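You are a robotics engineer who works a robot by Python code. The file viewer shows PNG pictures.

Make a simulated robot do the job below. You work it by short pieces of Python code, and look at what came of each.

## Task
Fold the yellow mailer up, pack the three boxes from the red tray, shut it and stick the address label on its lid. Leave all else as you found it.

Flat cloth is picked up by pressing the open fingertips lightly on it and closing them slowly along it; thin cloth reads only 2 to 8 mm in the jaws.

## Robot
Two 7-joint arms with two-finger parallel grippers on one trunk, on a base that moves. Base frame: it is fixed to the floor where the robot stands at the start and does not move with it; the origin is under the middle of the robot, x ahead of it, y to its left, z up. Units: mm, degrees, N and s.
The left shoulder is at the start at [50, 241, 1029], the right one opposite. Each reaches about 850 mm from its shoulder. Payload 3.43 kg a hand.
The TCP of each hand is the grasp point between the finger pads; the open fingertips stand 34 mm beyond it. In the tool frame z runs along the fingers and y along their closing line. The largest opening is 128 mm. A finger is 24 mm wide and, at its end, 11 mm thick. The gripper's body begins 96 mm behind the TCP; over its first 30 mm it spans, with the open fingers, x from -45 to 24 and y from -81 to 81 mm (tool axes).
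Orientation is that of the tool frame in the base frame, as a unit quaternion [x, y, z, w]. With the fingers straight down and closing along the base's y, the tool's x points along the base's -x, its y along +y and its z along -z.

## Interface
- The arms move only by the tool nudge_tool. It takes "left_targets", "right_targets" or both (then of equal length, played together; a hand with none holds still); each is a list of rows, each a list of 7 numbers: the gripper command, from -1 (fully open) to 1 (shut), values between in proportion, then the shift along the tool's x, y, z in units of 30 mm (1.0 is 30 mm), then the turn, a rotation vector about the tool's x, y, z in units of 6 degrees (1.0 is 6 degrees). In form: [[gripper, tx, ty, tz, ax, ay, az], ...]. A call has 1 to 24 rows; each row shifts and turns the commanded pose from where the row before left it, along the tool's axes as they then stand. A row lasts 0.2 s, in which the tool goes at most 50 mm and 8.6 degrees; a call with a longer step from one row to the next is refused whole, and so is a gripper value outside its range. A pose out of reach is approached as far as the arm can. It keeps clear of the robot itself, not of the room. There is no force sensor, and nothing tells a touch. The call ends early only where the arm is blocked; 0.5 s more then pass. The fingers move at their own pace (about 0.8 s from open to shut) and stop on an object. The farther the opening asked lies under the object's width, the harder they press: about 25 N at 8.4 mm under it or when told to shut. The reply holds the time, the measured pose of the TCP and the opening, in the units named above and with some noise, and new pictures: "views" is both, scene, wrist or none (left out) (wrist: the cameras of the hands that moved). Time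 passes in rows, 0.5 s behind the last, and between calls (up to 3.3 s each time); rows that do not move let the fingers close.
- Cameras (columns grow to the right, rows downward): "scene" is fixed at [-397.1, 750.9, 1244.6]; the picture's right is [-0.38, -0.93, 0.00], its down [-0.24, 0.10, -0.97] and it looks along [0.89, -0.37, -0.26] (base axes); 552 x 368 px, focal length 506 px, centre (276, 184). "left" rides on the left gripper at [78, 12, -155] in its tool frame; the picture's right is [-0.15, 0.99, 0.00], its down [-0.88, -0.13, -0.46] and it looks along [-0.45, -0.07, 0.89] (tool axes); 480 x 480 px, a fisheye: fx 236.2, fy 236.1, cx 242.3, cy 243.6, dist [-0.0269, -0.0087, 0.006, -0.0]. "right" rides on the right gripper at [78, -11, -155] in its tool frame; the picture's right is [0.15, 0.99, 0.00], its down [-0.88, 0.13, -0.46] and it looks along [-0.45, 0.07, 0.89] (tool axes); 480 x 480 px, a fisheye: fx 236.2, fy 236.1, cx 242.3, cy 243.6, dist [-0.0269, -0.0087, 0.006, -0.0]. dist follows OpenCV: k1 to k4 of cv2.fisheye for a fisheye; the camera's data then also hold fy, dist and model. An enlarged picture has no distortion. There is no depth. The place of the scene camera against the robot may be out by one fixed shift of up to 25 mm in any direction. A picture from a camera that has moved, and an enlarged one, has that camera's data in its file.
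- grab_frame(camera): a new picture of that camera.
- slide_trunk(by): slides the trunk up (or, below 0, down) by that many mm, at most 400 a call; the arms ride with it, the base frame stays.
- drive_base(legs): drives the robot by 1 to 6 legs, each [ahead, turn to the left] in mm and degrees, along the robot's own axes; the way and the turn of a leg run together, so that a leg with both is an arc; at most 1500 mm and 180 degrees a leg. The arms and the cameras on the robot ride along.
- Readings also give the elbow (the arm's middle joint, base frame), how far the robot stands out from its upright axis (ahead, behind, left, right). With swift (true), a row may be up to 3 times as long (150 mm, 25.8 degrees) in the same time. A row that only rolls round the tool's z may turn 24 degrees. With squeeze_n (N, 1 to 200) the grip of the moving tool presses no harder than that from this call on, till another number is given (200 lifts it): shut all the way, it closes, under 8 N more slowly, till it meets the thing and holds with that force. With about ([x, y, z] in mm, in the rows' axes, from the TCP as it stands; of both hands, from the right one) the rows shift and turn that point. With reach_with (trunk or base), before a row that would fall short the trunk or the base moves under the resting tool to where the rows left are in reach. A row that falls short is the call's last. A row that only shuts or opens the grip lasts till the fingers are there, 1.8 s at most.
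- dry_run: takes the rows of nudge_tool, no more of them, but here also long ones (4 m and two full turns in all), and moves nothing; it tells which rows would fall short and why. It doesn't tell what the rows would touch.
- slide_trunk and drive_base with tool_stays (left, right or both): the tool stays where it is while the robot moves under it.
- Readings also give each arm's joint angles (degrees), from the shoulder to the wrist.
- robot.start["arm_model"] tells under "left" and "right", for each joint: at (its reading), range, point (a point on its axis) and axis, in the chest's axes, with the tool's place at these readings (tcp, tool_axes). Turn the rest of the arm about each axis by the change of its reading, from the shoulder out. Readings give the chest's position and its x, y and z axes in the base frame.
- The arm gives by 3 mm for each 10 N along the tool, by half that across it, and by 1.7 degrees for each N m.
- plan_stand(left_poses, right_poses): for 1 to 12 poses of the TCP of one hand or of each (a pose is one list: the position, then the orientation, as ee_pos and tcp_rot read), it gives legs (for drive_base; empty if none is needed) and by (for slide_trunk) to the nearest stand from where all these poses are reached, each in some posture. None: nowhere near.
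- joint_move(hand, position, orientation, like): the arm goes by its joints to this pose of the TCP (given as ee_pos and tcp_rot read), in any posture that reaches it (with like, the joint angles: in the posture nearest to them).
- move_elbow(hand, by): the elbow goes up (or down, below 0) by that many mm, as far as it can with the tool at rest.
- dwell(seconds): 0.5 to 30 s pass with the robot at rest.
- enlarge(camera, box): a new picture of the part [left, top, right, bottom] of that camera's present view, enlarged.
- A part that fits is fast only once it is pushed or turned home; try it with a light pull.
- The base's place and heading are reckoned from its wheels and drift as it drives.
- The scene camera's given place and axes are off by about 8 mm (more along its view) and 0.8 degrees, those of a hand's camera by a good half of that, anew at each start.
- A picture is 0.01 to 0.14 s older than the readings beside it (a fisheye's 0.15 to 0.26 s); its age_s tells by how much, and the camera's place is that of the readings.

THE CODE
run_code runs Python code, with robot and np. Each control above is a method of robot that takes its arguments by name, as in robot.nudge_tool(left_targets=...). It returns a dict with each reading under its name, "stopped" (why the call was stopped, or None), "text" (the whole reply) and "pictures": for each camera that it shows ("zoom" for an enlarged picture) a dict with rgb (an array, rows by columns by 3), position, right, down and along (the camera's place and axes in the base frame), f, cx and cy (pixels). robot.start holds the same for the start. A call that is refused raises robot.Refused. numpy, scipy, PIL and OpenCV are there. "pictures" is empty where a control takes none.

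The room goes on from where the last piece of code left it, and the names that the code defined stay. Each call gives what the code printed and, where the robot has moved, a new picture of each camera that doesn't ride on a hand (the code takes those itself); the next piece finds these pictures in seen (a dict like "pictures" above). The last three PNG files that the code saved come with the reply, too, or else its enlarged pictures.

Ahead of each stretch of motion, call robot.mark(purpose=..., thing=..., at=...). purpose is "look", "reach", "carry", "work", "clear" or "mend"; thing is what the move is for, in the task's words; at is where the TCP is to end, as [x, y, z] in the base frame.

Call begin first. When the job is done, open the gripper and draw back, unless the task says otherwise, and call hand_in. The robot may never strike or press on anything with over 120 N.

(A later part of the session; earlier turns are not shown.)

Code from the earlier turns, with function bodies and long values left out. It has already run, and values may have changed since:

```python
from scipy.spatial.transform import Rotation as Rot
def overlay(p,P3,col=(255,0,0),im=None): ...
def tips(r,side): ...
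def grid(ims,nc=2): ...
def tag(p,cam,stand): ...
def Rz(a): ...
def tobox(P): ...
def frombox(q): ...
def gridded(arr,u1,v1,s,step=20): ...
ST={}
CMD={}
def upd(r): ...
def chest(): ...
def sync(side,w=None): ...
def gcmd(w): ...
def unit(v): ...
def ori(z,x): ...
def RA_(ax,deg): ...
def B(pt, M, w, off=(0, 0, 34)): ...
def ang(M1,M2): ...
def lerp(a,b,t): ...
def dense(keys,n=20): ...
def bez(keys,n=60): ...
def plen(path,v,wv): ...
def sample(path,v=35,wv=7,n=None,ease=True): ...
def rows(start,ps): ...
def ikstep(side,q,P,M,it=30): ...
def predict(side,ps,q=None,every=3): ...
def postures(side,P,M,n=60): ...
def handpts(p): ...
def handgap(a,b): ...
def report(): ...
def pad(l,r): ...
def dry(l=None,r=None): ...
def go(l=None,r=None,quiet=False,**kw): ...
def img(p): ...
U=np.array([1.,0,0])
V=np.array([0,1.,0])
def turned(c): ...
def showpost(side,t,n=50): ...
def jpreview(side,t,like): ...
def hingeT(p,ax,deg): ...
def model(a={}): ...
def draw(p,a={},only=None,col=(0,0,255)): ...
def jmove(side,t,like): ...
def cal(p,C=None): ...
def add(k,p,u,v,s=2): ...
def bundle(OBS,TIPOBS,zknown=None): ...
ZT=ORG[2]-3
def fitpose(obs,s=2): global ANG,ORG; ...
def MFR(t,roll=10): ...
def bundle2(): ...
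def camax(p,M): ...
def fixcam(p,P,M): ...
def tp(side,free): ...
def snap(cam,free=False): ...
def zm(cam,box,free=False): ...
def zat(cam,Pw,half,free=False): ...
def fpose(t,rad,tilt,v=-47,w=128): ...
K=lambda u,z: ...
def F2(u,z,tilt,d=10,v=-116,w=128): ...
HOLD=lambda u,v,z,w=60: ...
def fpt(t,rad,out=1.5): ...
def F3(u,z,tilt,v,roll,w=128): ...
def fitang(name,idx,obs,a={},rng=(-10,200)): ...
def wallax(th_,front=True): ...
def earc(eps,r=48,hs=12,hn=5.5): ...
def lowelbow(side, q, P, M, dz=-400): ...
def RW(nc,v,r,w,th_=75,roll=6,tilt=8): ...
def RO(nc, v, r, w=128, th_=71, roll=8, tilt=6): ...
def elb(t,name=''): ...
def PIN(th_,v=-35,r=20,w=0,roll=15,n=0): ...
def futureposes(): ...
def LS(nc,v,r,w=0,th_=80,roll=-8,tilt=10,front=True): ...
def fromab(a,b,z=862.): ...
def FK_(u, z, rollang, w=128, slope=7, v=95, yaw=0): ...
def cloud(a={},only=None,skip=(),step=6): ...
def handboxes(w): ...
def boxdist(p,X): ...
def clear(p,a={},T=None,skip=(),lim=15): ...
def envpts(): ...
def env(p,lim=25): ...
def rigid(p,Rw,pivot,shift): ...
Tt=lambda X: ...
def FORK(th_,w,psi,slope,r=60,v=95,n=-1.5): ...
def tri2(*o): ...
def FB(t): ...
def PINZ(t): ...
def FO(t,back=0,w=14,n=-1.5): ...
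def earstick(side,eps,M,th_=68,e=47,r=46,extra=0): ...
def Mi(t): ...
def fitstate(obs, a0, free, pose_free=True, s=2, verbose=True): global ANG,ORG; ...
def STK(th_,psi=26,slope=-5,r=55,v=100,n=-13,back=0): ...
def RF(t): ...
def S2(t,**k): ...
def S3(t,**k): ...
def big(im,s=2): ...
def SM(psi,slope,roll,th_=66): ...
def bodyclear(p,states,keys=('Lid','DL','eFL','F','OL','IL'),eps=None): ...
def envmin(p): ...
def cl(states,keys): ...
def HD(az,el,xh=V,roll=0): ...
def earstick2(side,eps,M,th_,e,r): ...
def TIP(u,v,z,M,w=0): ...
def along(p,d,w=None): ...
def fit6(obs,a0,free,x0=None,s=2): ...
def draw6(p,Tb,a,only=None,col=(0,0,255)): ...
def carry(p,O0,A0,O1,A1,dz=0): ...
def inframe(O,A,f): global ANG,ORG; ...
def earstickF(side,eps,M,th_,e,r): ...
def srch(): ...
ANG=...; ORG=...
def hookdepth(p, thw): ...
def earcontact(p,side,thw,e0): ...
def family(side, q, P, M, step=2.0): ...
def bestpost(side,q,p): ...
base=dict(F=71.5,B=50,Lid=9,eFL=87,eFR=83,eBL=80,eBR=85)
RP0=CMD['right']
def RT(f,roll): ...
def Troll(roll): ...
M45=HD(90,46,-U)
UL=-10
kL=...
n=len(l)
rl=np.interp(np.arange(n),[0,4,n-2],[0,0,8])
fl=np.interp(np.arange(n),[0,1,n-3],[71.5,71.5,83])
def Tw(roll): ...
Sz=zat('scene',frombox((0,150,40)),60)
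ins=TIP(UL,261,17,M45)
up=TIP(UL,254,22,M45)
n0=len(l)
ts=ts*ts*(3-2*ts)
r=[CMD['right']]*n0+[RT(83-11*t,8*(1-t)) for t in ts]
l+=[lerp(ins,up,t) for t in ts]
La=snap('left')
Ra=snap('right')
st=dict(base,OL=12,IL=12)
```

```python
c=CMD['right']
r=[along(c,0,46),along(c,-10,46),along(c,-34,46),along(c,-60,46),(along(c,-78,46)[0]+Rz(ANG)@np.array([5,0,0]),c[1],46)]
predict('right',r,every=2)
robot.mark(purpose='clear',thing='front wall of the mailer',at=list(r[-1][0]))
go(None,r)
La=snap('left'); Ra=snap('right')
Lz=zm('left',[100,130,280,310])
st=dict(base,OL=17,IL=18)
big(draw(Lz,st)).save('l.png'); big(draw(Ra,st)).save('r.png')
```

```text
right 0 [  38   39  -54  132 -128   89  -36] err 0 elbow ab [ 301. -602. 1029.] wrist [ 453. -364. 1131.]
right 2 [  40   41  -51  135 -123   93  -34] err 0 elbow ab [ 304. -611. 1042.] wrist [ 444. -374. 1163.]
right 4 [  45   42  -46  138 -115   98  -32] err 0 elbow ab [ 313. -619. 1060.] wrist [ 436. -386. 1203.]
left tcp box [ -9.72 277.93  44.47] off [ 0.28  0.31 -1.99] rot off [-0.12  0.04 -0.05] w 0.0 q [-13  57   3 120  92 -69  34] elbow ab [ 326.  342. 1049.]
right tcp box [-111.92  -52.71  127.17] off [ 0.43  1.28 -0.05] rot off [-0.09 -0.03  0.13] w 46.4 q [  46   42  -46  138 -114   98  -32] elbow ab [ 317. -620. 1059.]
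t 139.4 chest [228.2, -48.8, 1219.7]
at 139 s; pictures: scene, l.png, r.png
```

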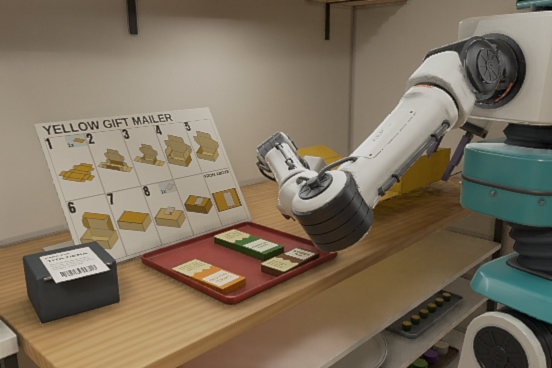

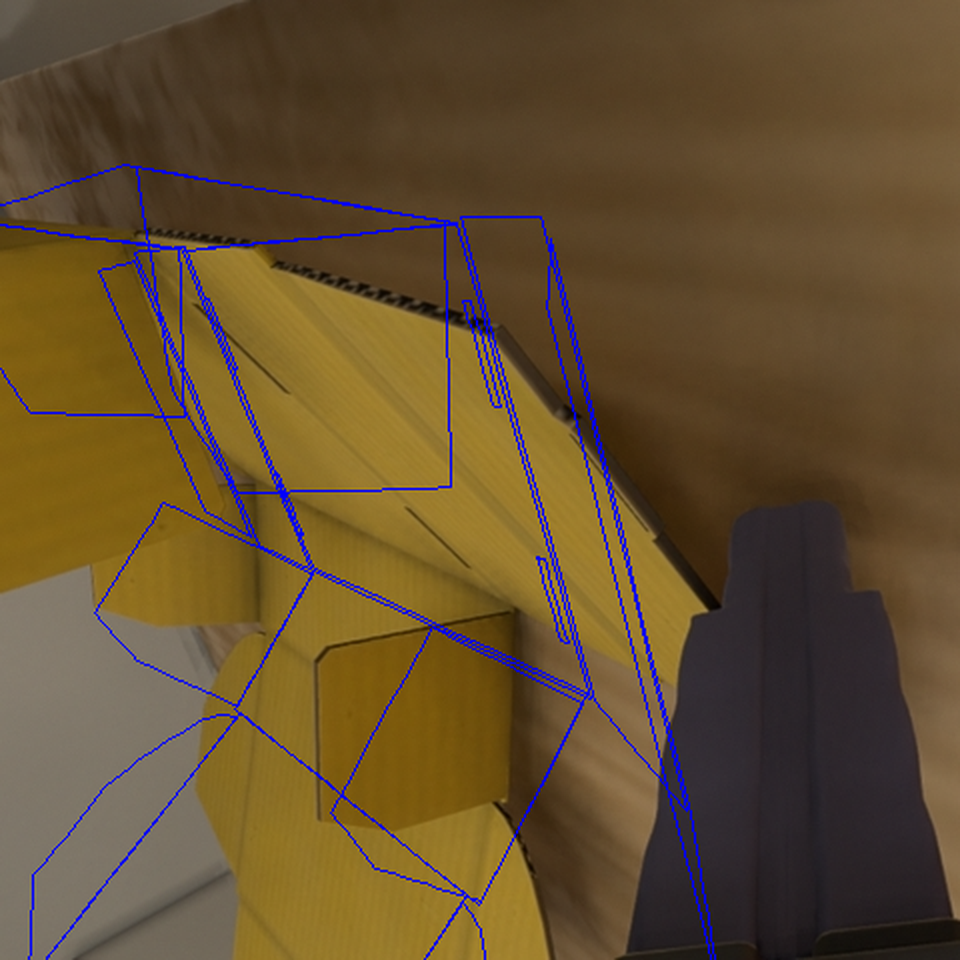

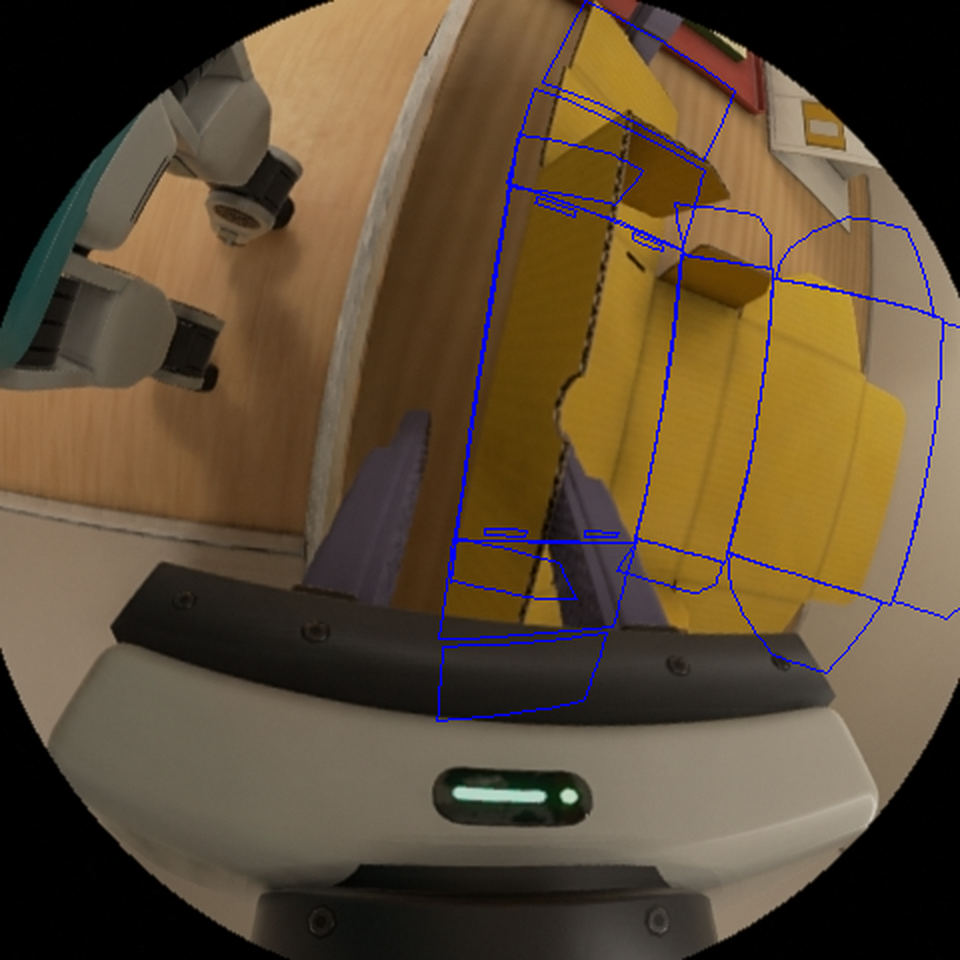

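```python
Sz=zat('scene',frombox((0,0,80)),60)
Rz1=zm('right',[220,0,480,260])
big(img(Rz1)).save('r.png'); big(img(Lz)).save('l.png'); big(img(Sz)).save('s.png')
```

```text
at 139 s; pictures: r.png, l.png, s.png
```

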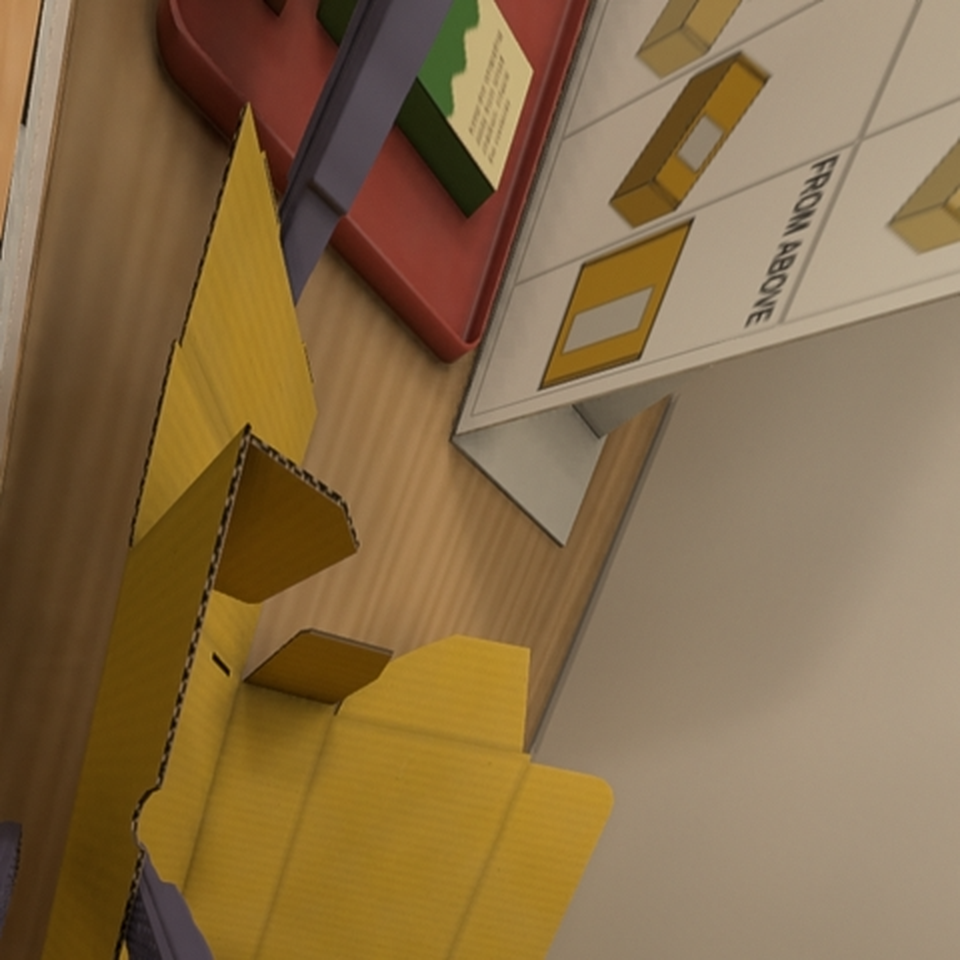

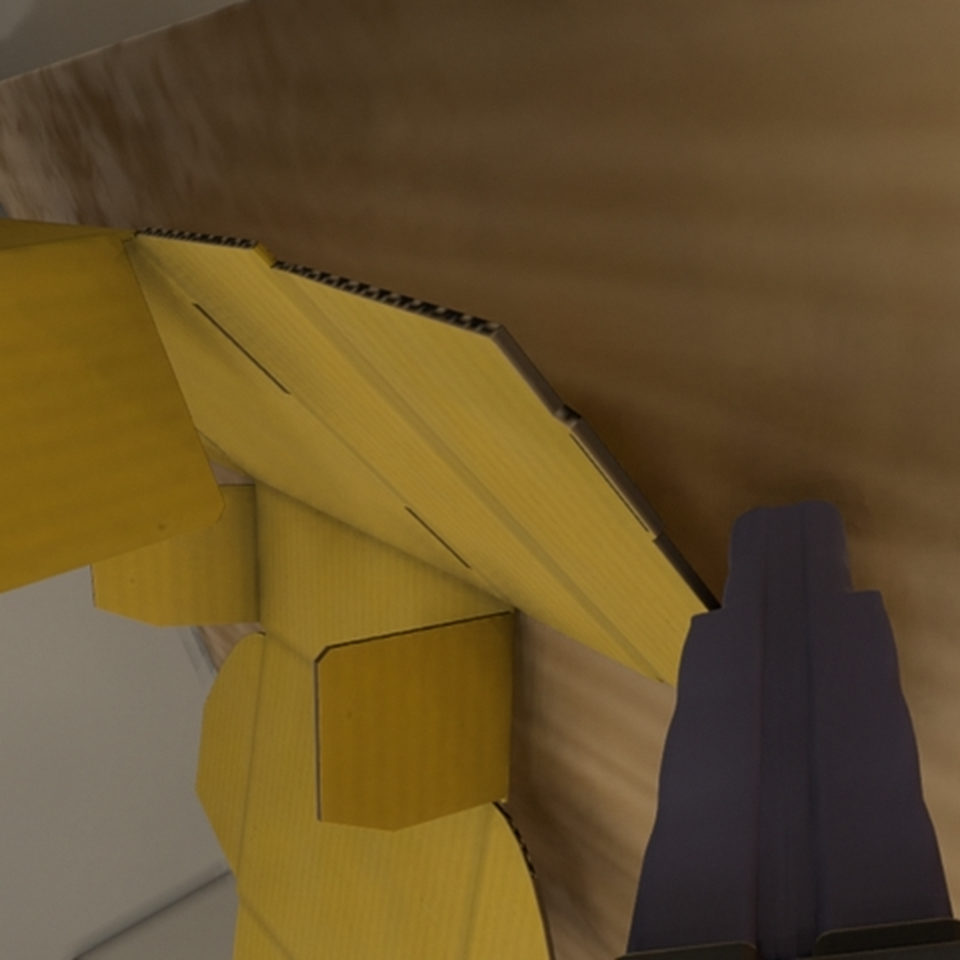

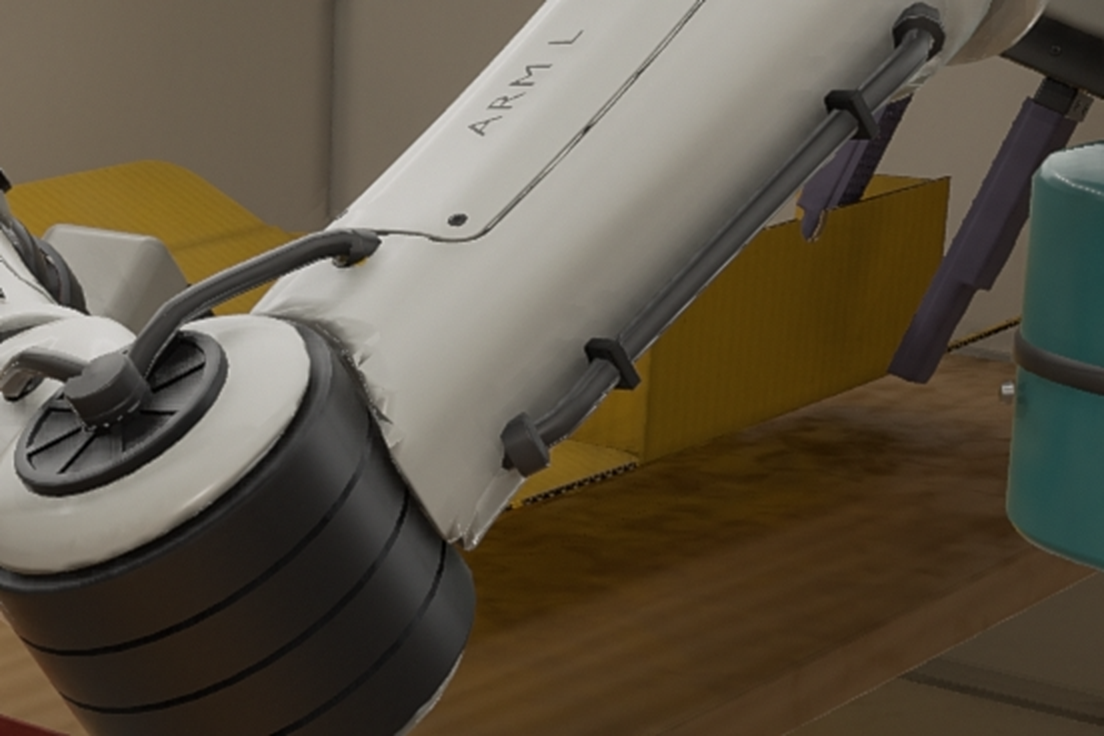

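```python
obs=[('IL',1,Rz1,247,103),('IL',2,Rz1,317,413),('OL',1,Rz1,176,341),('base',3,Rz1,133,545),('F',2,Rz1,246,430),('eFL',2,Rz1,357,546),('L2',None,Rz1,222,664),('eBL',2,Rz1,311,630),('eBL',4,Rz1,338,703),('DL',4,Rz1,456,635),('DL',5,Rz1,529,648),('Lid',2,Rz1,528,755),
     ('IL',1,Lz,497,328),('OL',1,Lz,256,245),('base',3,Lz,137,235),('L1',None,Lz,241,348),('L2',None,Lz,437,538),('eBL',0,Lz,513,611),('eBL',2,Lz,320,819),('eBL',4,Lz,507,802),('eBR',0,Lz,256,486),('eBR',2,Lz,94,607),
     ('base',3,Sz,640,462),('F',1,Sz,948,178)]
Tb,a6,x6=fit6(obs,dict(base,OL=3,IL=3),['B','Lid','F','OL','IL'],[ORG[0],ORG[1],26,ANG,20,0])
big(draw6(Rz1,Tb,a6)).save('r.png'); big(draw6(Lz,Tb,a6)).save('l.png')
for s_ in ('left','right'):
    P=np.array(ST[s_+'_ee_pos']); M=Rot.from_quat(ST[s_+'_tcp_rot']).as_matrix(); print(s_,'tip in blank',np.round(Tb[0].T@(P+M[:,2]*34-Tb[1])),'\n',np.round(Tb[0].T@M,2))
m=model(a6)
for k,i in [('base',1),('base',2),('base',0),('base',3),('F',1),('F',2),('IL',1),('IL',2),('T',2)]: print(k,i,np.round(tobox(Tb[0]@m[k][i]+Tb[1])))
```

```text
x [651.2  -8.8  37.5  24.8  27.9   0.4] ab [ 585. -286.    0.] {'F': 61.1, 'B': 48.2, 'Lid': 4.3, 'eFL': 87, 'eFR': 83, 'eBL': 80, 'eBR': 85, 'OL': 1.2, 'IL': 2.2} 
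 res [-0.   0.9 -0.5 -1.8 -1.4  0.1 -0.7  0.2 -0.6 -1.3 -2.   0.8 -1.3 -0.6 66.1  9.5 -3.9 -1.6 -1.8 -1.6 -1.5  0.5  1.7 -1.  -0.9  2.1 -1.4  1.1 -1.4  1.8  0.2
  1.4  1.1  1.3  0.5  1.3 -0.8  1.8 -3.   0.6  1.7 -0.4 -2.9 -3.  -2.9 -0.4  0.  -0.2]
left tip in blank [  9. 279. -17.] 
 [[-0.88  0.28  0.37]
 [-0.07  0.71 -0.7 ]
 [-0.47 -0.64 -0.61]]
right tip in blank [-91. -24.  18.] 
 [[-0.24  0.69  0.68]
 [ 0.96  0.07  0.27]
 [ 0.14  0.72 -0.68]]
base 1 [  32. -150.    4.]
base 2 [49. 92.  5.]
base 0 [-103. -141.   75.]
base 3 [-86. 101.  77.]
F 1 [-105. -138.  152.]
F 2 [-89.  98. 154.]
IL 1 [-68. 262.  79.]
IL 2 [ 57. 254.  13.]
T 2 [ 308. -138.  122.]
at 139 s; pictures: r.png, l.png
```

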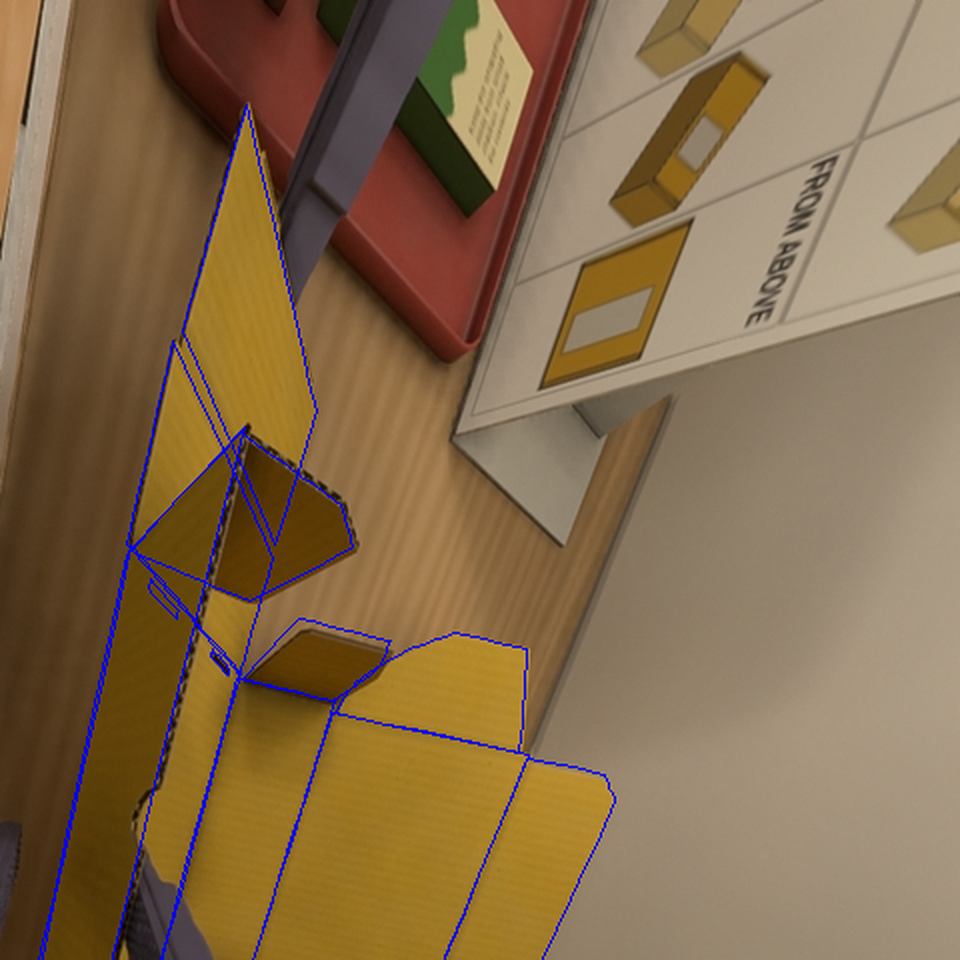

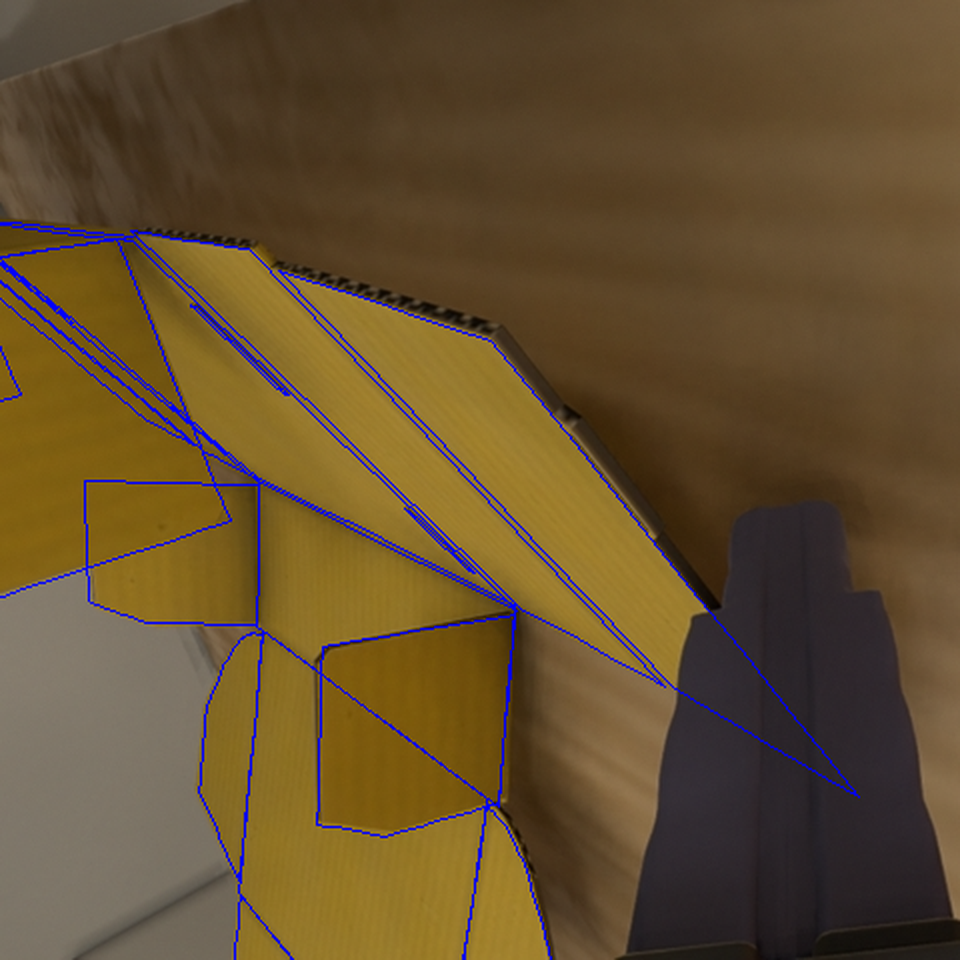

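```python
def blankpose(p_box_pose_frame_O,A,Tb): pass
# pinch pose in the tipped blank's frame
def toT(p,Tb):  # p given for the current flat frame -> same pose relative to the blank at Tb
    R0=Rz(ANG); t0=np.array([ORG[0],ORG[1],ZT]); R_=Tb[0]@R0.T
    return (R_@(p[0]-t0)+Tb[1],R_@p[1],p[2])
g=toT(PIN(57,v=-22,r=23,w=30,roll=17),Tb); c=CMD['right']
print(np.round(tobox(g[0]+g[1][:,2]*34)),np.round(tobox(c[0]+c[1][:,2]*34)),np.round(np.degrees(Rot.from_matrix(c[1].T@g[1]).as_rotvec()),1))
O1=fromab(606,-280,862); A1=27
fl=inframe(O1,A1,lambda:PIN(74,v=-22,r=23,w=0,roll=17))
r1=sample(dense([c,g]),v=12,wv=6)+[(g[0],g[1],0)]
r2=sample(dense([(g[0],g[1],0),fl]),v=16,wv=6)
print(len(r1),len(r2)); predict('right',r1+r2,every=2)
print(inframe(O1,A1,lambda:np.round(tobox(CMD['left'][0]+CMD['left'][1][:,2]*34))))
```

```text
[-99. -42.  97.] [-102.  -45.   96.] [11.3  1.5  7.3]
5 7
right 0 [  46   41  -46  136 -112   99  -31] err 0 elbow ab [ 320. -616. 1061.] wrist [ 447. -386. 1206.]
right 2 [  52   39  -49  128 -103  100  -29] err 0 elbow ab [ 340. -613. 1076.] wrist [ 484. -387. 1212.]
right 4 [  53   39  -49  127 -102  100  -28] err 0 elbow ab [ 344. -612. 1079.] wrist [ 492. -388. 1213.]
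right 6 [  49   41  -51  128 -107   96  -30] err 0 elbow ab [ 330. -616. 1070.] wrist [ 481. -387. 1191.]
right 8 [  45   43  -53  130 -114   91  -33] err 0 elbow ab [ 311. -620. 1059.] wrist [ 468. -386. 1162.]
right 10 [  41   44  -55  131 -121   86  -35] err 0 elbow ab [ 294. -623. 1051.] wrist [ 457. -386. 1136.]
right 11 [  40   45  -55  131 -122   85  -36] err 0 elbow ab [ 291. -624. 1050.] wrist [ 455. -385. 1131.]
[-10. 273.  22.]
at 139 s; pictures: none, as the robot has not moved
```

```python
robot.mark(purpose='mend',thing='yellow mailer',at=list(fl[0]))
go(None,r1)
print(ST['right_gripper_width'])
if ST['right_gripper_width']>1.5:
    ORG,ANG=O1.copy(),A1
    lt=TIP(UL,264,22,M45); n=len(r2)
    go([lerp(CMD['left'],lt,t) for t in np.linspace(0,1,n+1)[1:]],r2)
La=snap('left'); Ra=snap('right')
st=dict(base,F=74,OL=14,IL=14)
big(draw(La,st)).save('l.png'); big(draw(Ra,st)).save('r.png')
```

```text
left tcp box [ -9.81 277.97  44.57] off [ 0.19  0.35 -1.89] rot off [-0.   -0.1  -0.02] w 0.0 q [-13  57   3 120  92 -69  34] elbow ab [ 327.  341. 1054.]
right tcp box [-101.48  -51.1   130.37] off [0.99 0.61 0.68] rot off [0.01 0.08 0.03] w 2.7 q [  53   39  -50  126 -102  100  -28] elbow ab [ 343. -612. 1076.]
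t 141.3 chest [228.2, -49.4, 1219.0]
2.7
left tcp box [ -9.71 288.29  46.47] off [0.29 0.68 0.01] rot off [ 0.14 -0.07  0.08] w 0.0 q [-10  57   0 120  91 -70  35] elbow ab [ 335.  338. 1048.]
right tcp box [-91.88 -31.34  54.67] off [-0.07  0.6  -0.2 ] rot off [ 0.26 -0.24 -0.39] w 2.5 q [  41   45  -56  132 -122   84  -35] elbow ab [ 291. -624. 1051.]
t 143.3 chest [228.2, -49.4, 1219.0]
at 143 s; pictures: scene, l.png, r.png
```

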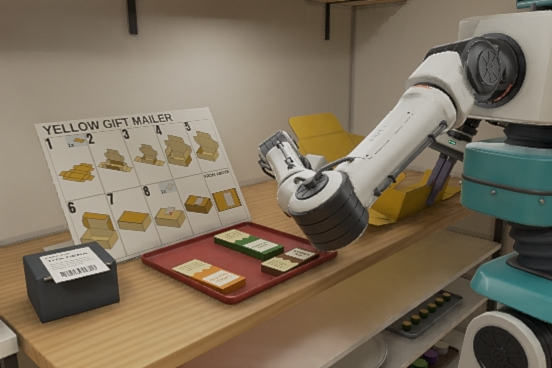

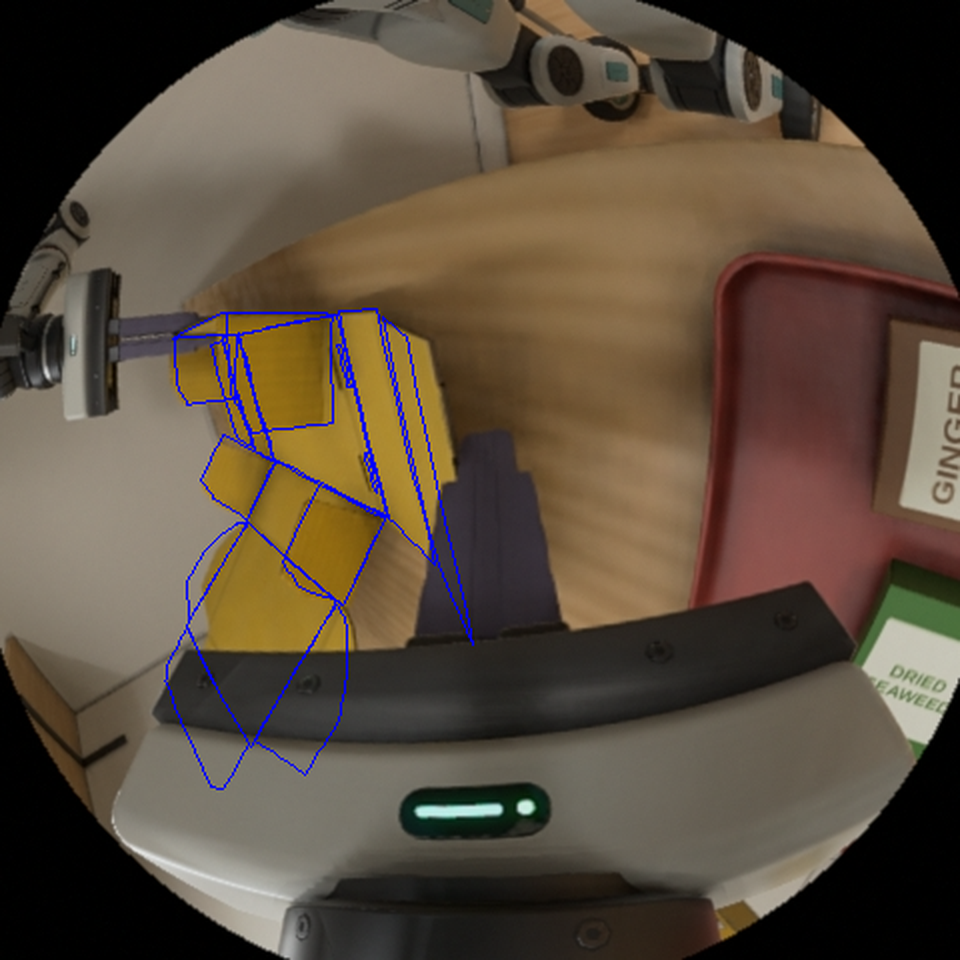

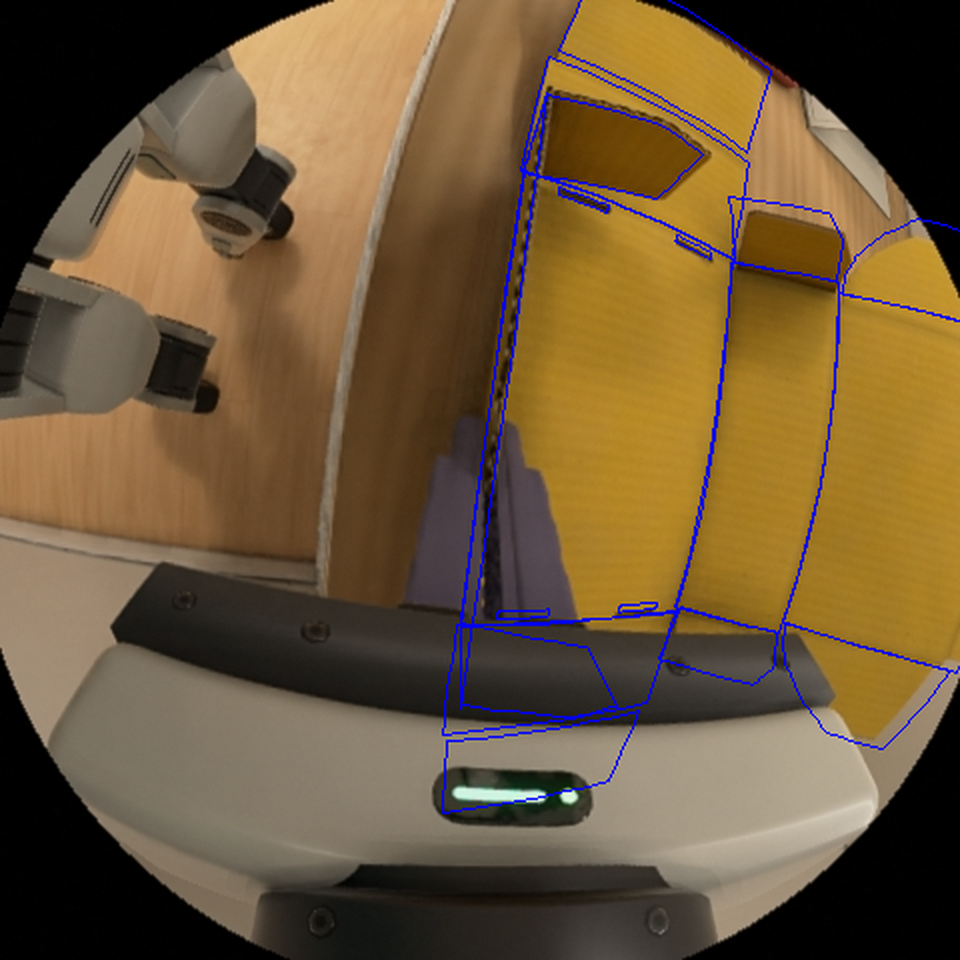

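```python
def flappt(t,f,s):
    t_,a=np.radians(t),np.radians(t+f); m=(t_+a)/2
    P=np.array([121.5,1.5])+78.5*np.array([np.cos(t_),np.sin(t_)])+7*np.array([np.cos(m),np.sin(m)])
    return P+s*np.array([np.cos(a),np.sin(a)])+1.5*np.array([np.sin(a),-np.cos(a)])
def FL_(t,f,s,gap=0):
    a=np.radians(t+f); c_=flappt(t,f,s)+np.array([7.2,-7.0])+gap*np.array([np.sin(a),-np.cos(a)]); return TIP(UL,c_[0],c_[1],M45)
ks=[CMD['left'],TIP(UL,256,38,M45),FL_(26,20,54),FL_(36,24,47),FL_(49,26,40),FL_(62,27,35),FL_(75,28,32)]
l=sample(dense(ks),v=24,wv=8)
for p in l: print(np.round(tobox(p[0]+p[1][:,2]*34)),env(p,30),round(handgap(p,CMD['right'])))
predict('left',l)
robot.mark(purpose='work',thing='left side wall of the mailer',at=list(l[-1][0]))
go(l,None)
La=snap('left'); Ra=snap('right')
base.update(B=45,Lid=5)
st=dict(base,F=74,OL=75,IL=28)
big(draw(La,st)).save('l.png'); big(draw(Ra,st)).save('r.png')
```

```text
[-10. 259.  32.] ['table 25'] 267
[-10. 251.  52.] [] 260
[-10. 243.  71.] [] 255
[-10. 225.  83.] [] 241
[-10. 207.  93.] [] 227
[-10. 187. 101.] [] 211
[-10. 166. 106.] [] 195
[-10. 151. 108.] [] 182
[-10. 143. 109.] [] 175
left 0 [ -9  57   0 121  92 -70  37] err 0 elbow ab [ 339.  338. 1051.] wrist [ 583.  166. 1086.]
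left 3 [  4  58  -5 126  91 -74  49] err 0 elbow ab [ 374.  331. 1055.] wrist [ 584.  132. 1137.]
left 6 [ 20  51 -18 128  84 -77  61] err 0 elbow ab [ 422.  293. 1036.] wrist [ 585.   74. 1159.]
left 8 [ 24  47 -22 127  81 -79  65] err 0 elbow ab [ 438.  275. 1027.] wrist [ 586.   50. 1162.]
left tcp box [ -9.38 166.91 132.57] off [ 0.62 -0.11 -0.73] rot off [ 0.14 -0.07  0.08] w 0.0 q [ 24  46 -22 127  80 -79  65] elbow ab [ 439.  273. 1026.]
right tcp box [-92.23 -30.49  55.57] off [-0.43  1.45  0.7 ] rot off [ 0.14  0.09 -0.2 ] w 2.5 q [  41   45  -56  132 -122   84  -35] elbow ab [ 291. -624. 1051.]
t 145.5 chest [228.1, -49.4, 1219.0]
at 146 s; pictures: scene, l.png, r.png
```

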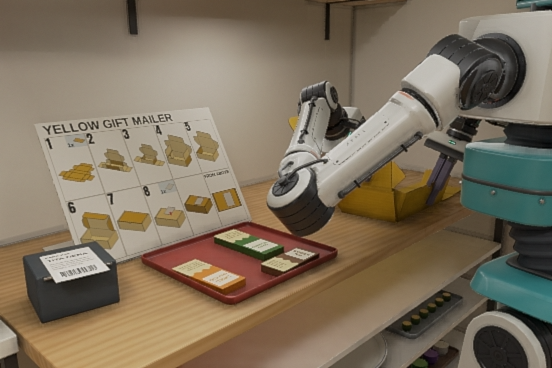

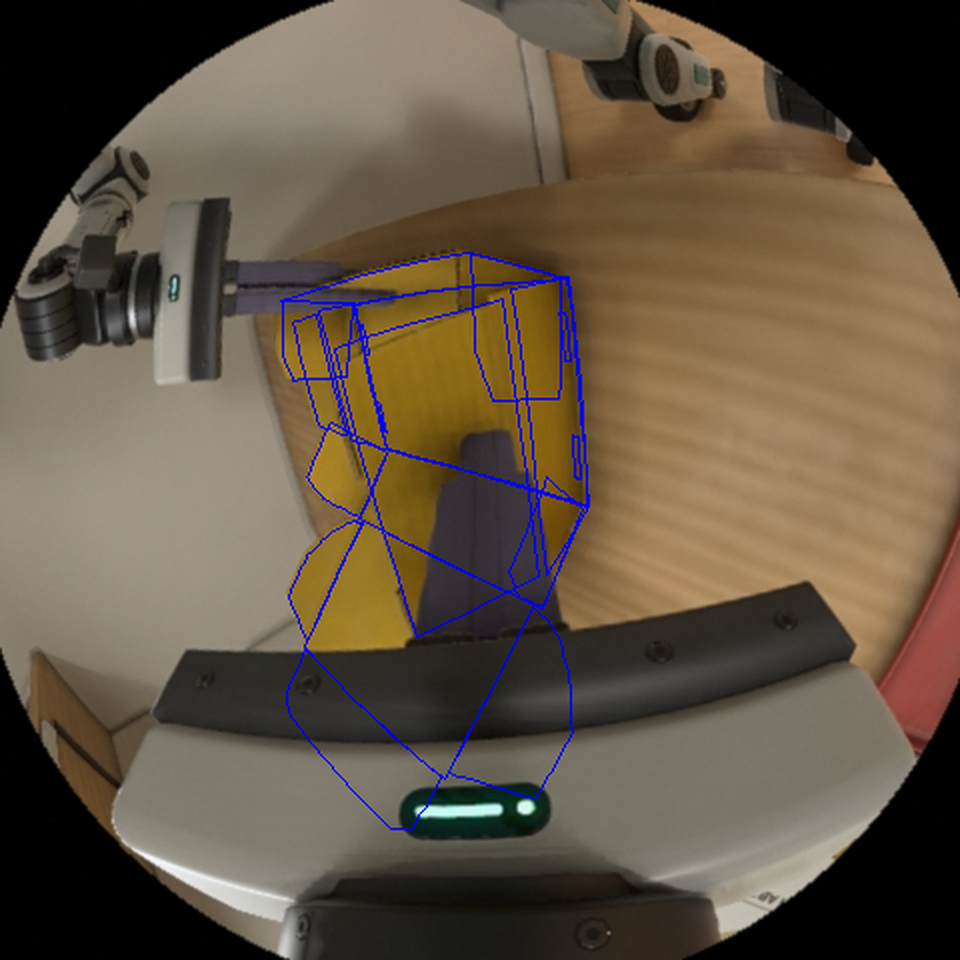

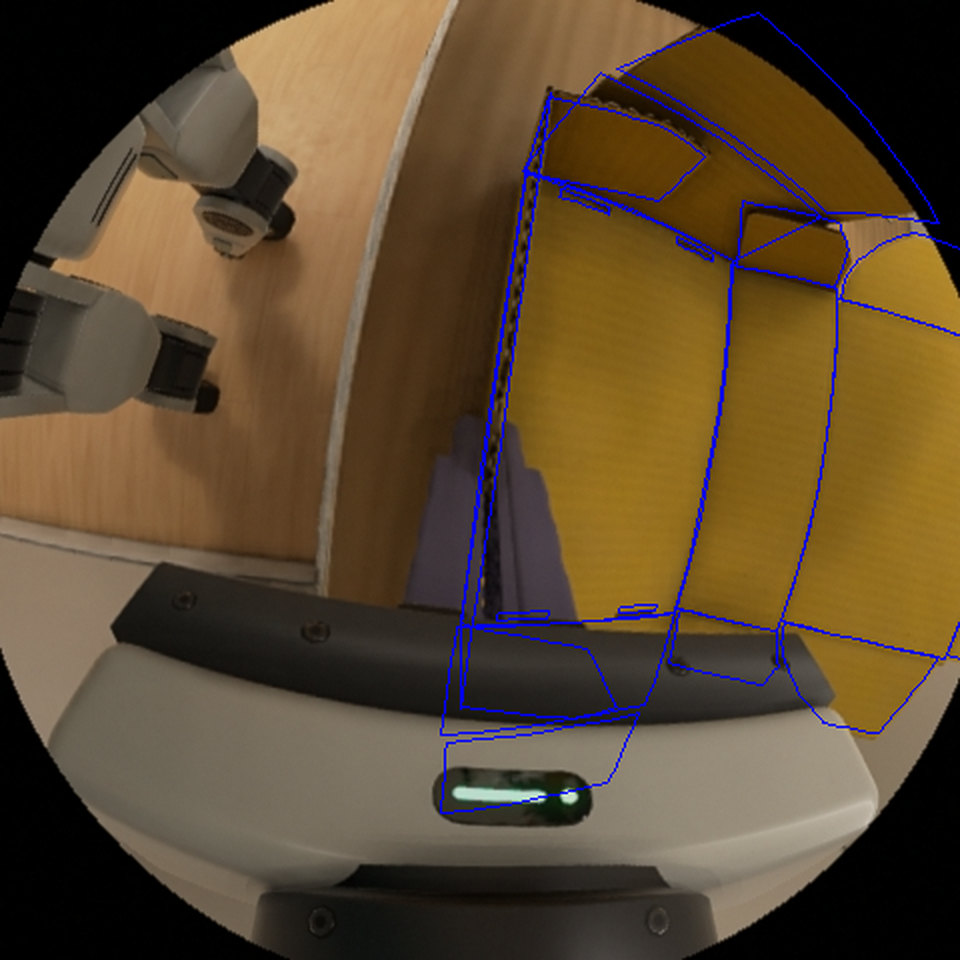

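```python
ks=[CMD['left'],FL_(58,24,36),FL_(44,18,40),FL_(35,13,43,gap=7)]
l=sample(dense(ks),v=26,wv=8); c=CMD['right']
r=[c]*len(l)+[along(c,0,50)]; l+=[l[-1]]
robot.mark(purpose='clear',thing='front wall of the mailer',at=list(c[0]))
go(l,r)
La=snap('left'); Ra=snap('right')
st=dict(base,F=70,OL=38,IL=15)
Lz=zm('left',[120,120,300,300])
big(draw(Lz,st)).save('l.png'); big(draw(Ra,st)).save('r.png')
```

```text
left tcp box [ -9.06 255.87  94.47] off [ 0.94 -1.09 -0.42] rot off [ 0.04 -0.04  0.07] w 0.0 q [  1  60  -5 125  92 -71  46] elbow ab [ 366.  337. 1061.]
right tcp box [-92.36 -29.86  55.77] off [-0.56  2.08  0.9 ] rot off [-0.27 -0.19 -0.04] w 50.4 q [  41   45  -56  132 -123   85  -35] elbow ab [ 290. -620. 1052.]
t 147.4 chest [228.2, -49.3, 1219.0]
at 147 s; pictures: scene, l.png, r.png
```

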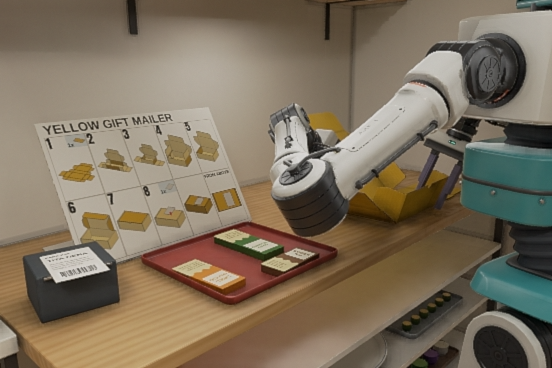

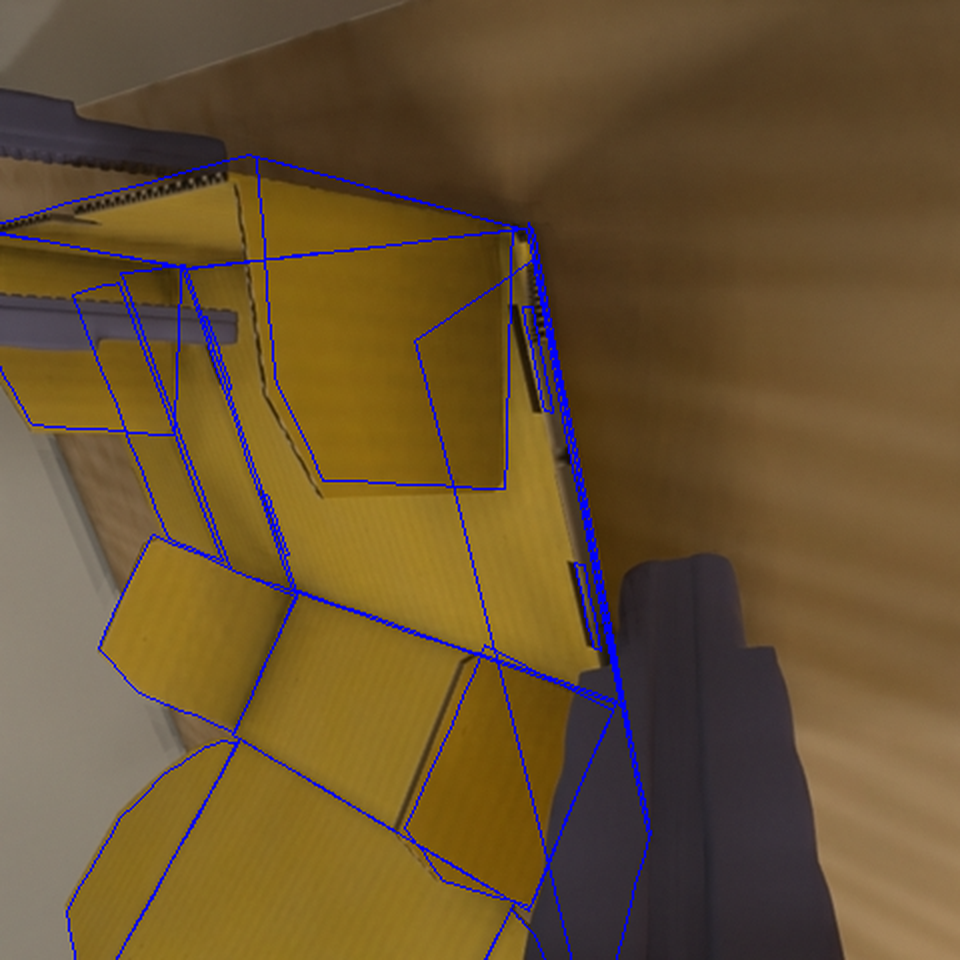

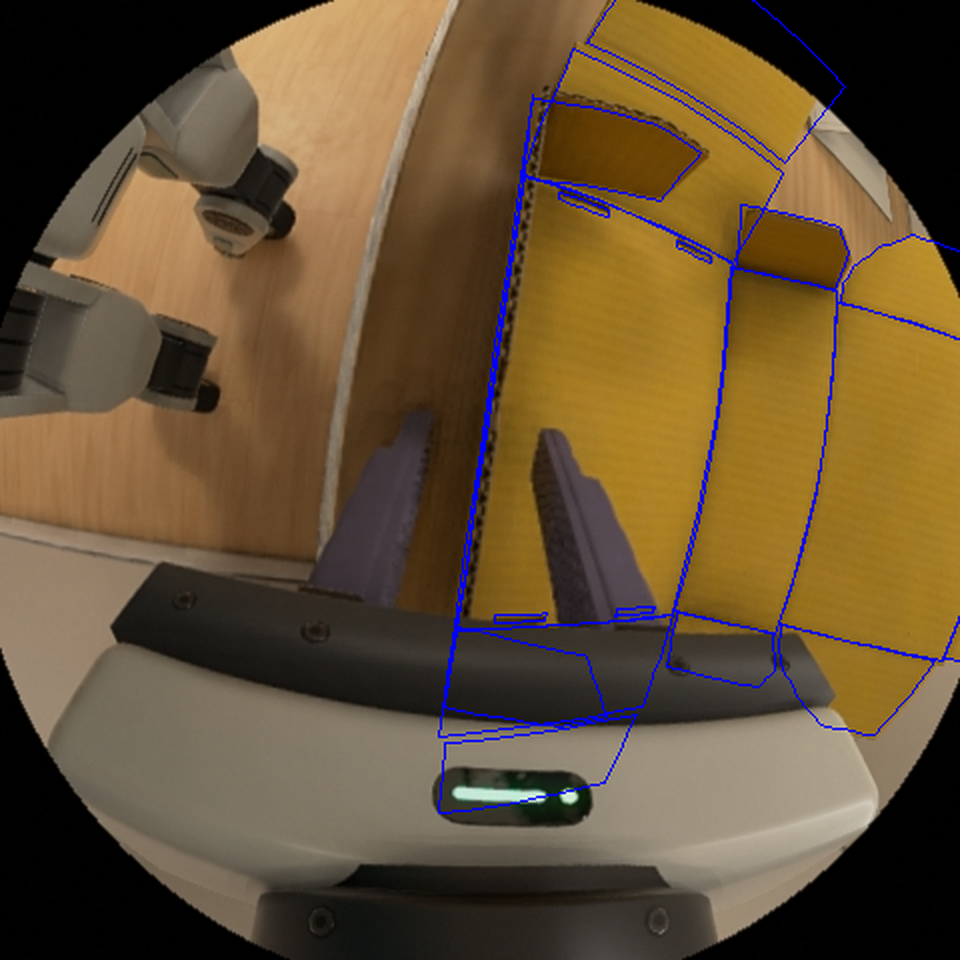

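```python
fitpose([('L1',Ra,585,201),('L2',Ra,694,249),('L1',Lz,526,358),('L2',Lz,585,606),('R1',Lz,213,355),('R2',Lz,272,525)])
base.update(F=73,OL=37,IL=4)
def earpt(th_,front,e=43,r=73.4):
    h,rr,nn=wallax(th_,front); return h+rr*r+nn*e
def EARS(Bw,Fw,dz=0,v=-122,el=85,sgn=-1,e=43):
    pb,pf=earpt(Bw,False,e),earpt(Fw,True,e); w=pb[0]-pf[0]
    if w>126:
        ex=w-126; pf=np.array([pb[0]-126,0,max(pf[2],pb[2])+min(7,ex*0.8)]); 
    d=pb-pf; w=np.linalg.norm(d); tilt=np.degrees(np.arctan2(d[2],d[0]))
    M=RA_(-V,tilt)@HD(90*sgn,el,-sgn*V); c_=(pb+pf)/2
    return TIP(c_[0],v,c_[2]+dz,M,w)
seq=[(45,73,0),(52,73,-0.5),(59,73,-0.8),(65,73,-1),(71,74,-1),(77,78,-1.2),(83,83,-1.4),(87,87,-1.5)]
EP_=[EARS(b,f,dz) for b,f,dz in seq]
c=CMD['right']; hov=(EP_[0][0]+Rz(ANG)@np.array([3,0,22.]),EP_[0][1],126)
kR=[c,along(c,-74,50),TIP(-60,-75,118,HD(-130,73,V),80),(hov[0]+Rz(ANG)@np.array([-25,8,10.]),hov[1],120),hov]
r=sample(dense(kR),v=34,wv=8)
for p in r: print(np.round(tobox(p[0]+p[1][:,2]*34)),round(p[2]),clear(p,base,lim=16),env(p,20))
for p,(b,f,dz) in zip(EP_,seq): print(b,np.round(tobox(p[0]+p[1][:,2]*34),1),round(p[2]),clear(p,dict(base,B=b,F=f),lim=8))
predict('right',r+EP_,every=2)
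```

```text
pose [668.65   4.04 862.  ] 27.318180257228157 ab [ 606.24 -282.1   862.  ] res [ 1.81 -4.96  2.16 -3.63 -1.27  2.77 -0.02 -0.62 -1.58  3.48 -1.1   2.95]
[-88. -25.  40.] 50 [] []
[-97. -34.  71.] 50 [] []
[-96. -47.  96.] 55 [] []
[-73. -65. 110.] 71 [] []
[-48. -81. 118.] 86 [] []
[-21. -96. 118.] 101 [] []
[   6. -110.  119.] 116 [] []
[  28. -119.  114.] 124 [] []
[  38. -122.  110.] 126 [] []
45 [  35.  -122.    87.5] 126 ['eBR/f+ 1']
52 [  24.8 -122.    88.8] 126 ['eFR/f- 8', 'eBR/f+ 0']
59 [  14.4 -122.    89.1] 126 ['eFR/f- 7', 'eBR/f+ -0']
65 [   5.9 -122.    84.2] 125 ['eFR/f- -1', 'eBR/f+ -1']
71 [   2.2 -122.    83.4] 115 ['eFR/f- -1', 'eBR/f+ -1']
77 [   0.7 -122.    81.3] 101 ['eFR/f- -1', 'eBR/f+ -1']
83 [   0.  -122.    78.2] 86 ['eFR/f- -1', 'eBR/f+ -1']
87 [   0.  -122.    75.5] 75 ['Lid/housing -2', 'T/housing 1', 'eFR/f- -2', 'eBR/f+ -2', 'DR/rail -6']
right 0 [  42   46  -54  133 -119   86  -35] err 0 elbow ab [ 292. -630. 1059.] wrist [ 450. -391. 1148.]
right 2 [  49   49  -48  136 -107   92  -33] err 0 elbow ab [ 299. -644. 1087.] wrist [ 447. -410. 1205.]
right 4 [  61   43  -52  119 -100  100  -39] err 0 elbow ab [ 346. -631. 1117.] wrist [ 523. -421. 1238.]
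right 6 [ 81  36 -73  93 -91 100 -47] err 0 elbow ab [ 400. -606. 1185.] wrist [ 627. -419. 1247.]
right 8 [ 83  31 -75  82 -92 100 -54] err 0 elbow ab [ 417. -588. 1189.] wrist [ 665. -426. 1237.]
right 10 [ 80  34 -76  87 -93  97 -52] err 0 elbow ab [ 407. -598. 1178.] wrist [ 651. -426. 1216.]
right 12 [ 78  39 -76  97 -95  94 -48] err 0 elbow ab [ 384. -619. 1173.] wrist [ 613. -427. 1212.]
right 14 [ 78  39 -76  98 -95  94 -48] err 0 elbow ab [ 383. -620. 1172.] wrist [ 611. -428. 1209.]
right 16 [ 78  39 -76  98 -95  94 -48] err 0 elbow ab [ 383. -620. 1170.] wrist [ 611. -428. 1204.]
at 147 s; pictures: none, as the robot has not moved
```

```python
ORG,ANG=O1.copy(),A1
EP_=[EARS(b,f,dz) for b,f,dz in seq]
h,rr,nn=wallax(74,True); c=CMD['right']; hov=(EP_[0][0]+Rz(ANG)@np.array([3,0,20.]),EP_[0][1],126)
w1=(c[0]+Rz(ANG)@(rr*72+V*8),c[1],50)
kR=[c,w1,TIP(-62,-38,112,HD(-130,73,V),75),(hov[0]+Rz(ANG)@np.array([-25,20,10.]),hov[1],120),hov]
r=sample(dense(kR),v=34,wv=8)
for p in r: print(np.round(tobox(p[0]+p[1][:,2]*34)),round(p[2]),clear(p,base,lim=16),env(p,20))
predict('right',r,every=1)
```

```text
[-87. -20.  39.] 50 [] []
[-96. -17.  68.] 50 [] []
[-99. -16.  94.] 52 [] []
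[-76. -30. 105.] 67 [] []
[-53. -46. 113.] 80 [] []
[-31. -65. 114.] 94 [] []
[ -9. -83. 116.] 107 [] []
[  13. -102.  117.] 120 [] []
[  30. -116.  111.] 124 [] []
[  38. -122.  108.] 126 [] []
right 0 [  42   45  -55  133 -120   87  -34] err 0 elbow ab [ 297. -626. 1055.] wrist [ 450. -384. 1147.]
right 1 [  46   44  -53  136 -116   91  -30] err 0 elbow ab [ 308. -625. 1064.] wrist [ 442. -381. 1176.]
right 2 [  49   43  -51  137 -112   95  -27] err 0 elbow ab [ 323. -623. 1073.] wrist [ 440. -378. 1203.]
right 3 [  54   40  -51  130 -108   99  -30] err 0 elbow ab [ 345. -615. 1084.] wrist [ 475. -381. 1220.]
right 4 [  61   39  -55  122 -103  100  -32] err 0 elbow ab [ 364. -614. 1109.] wrist [ 513. -385. 1232.]
right 5 [ 69  38 -60 112 -99 100 -36] err 0 elbow ab [ 379. -612. 1135.] wrist [ 555. -391. 1238.]
right 6 [ 76  36 -67 102 -94 100 -41] err 0 elbow ab [ 395. -606. 1163.] wrist [ 597. -398. 1242.]
right 7 [ 83  33 -75  90 -90 100 -47] err 0 elbow ab [ 412. -594. 1190.] wrist [ 639. -405. 1245.]
right 8 [ 83  32 -76  85 -91  99 -51] err 0 elbow ab [ 415. -591. 1189.] wrist [ 656. -418. 1238.]
right 9 [ 83  31 -76  83 -91  99 -53] err 0 elbow ab [ 417. -589. 1189.] wrist [ 664. -424. 1235.]
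at 147 s; pictures: none, as the robot has not moved
```

```python
robot.mark(purpose='reach',thing='right ears of the mailer',at=list(EP_[0][0]))
go(None,r)
La=snap('left'); Ra=snap('right')
Rz1=zm('right',[110,100,370,360])
big(draw(Rz1,base,only=['F','B','eFR','eBR','base','slotR-40','slotR40'])).save('r.png'); big(draw(La,base)).save('l.png')
```

```text
left tcp box [ -9.06 255.87  94.57] off [ 0.94 -1.09 -0.32] rot off [ 0.11 -0.17  0.12] w 0.0 q [  1  60  -5 125  92 -71  46] elbow ab [ 367.  337. 1058.]
right tcp box [  40.42 -124.56  141.77] off [0.42 0.4  0.42] rot off [ 0.    0.09 -0.06] w 123.8 q [ 81  30 -72  82 -94 102 -53] elbow ab [ 419. -583. 1177.]
t 149.8 chest [228.2, -49.4, 1217.5]
at 150 s; pictures: scene, r.png, l.png
```

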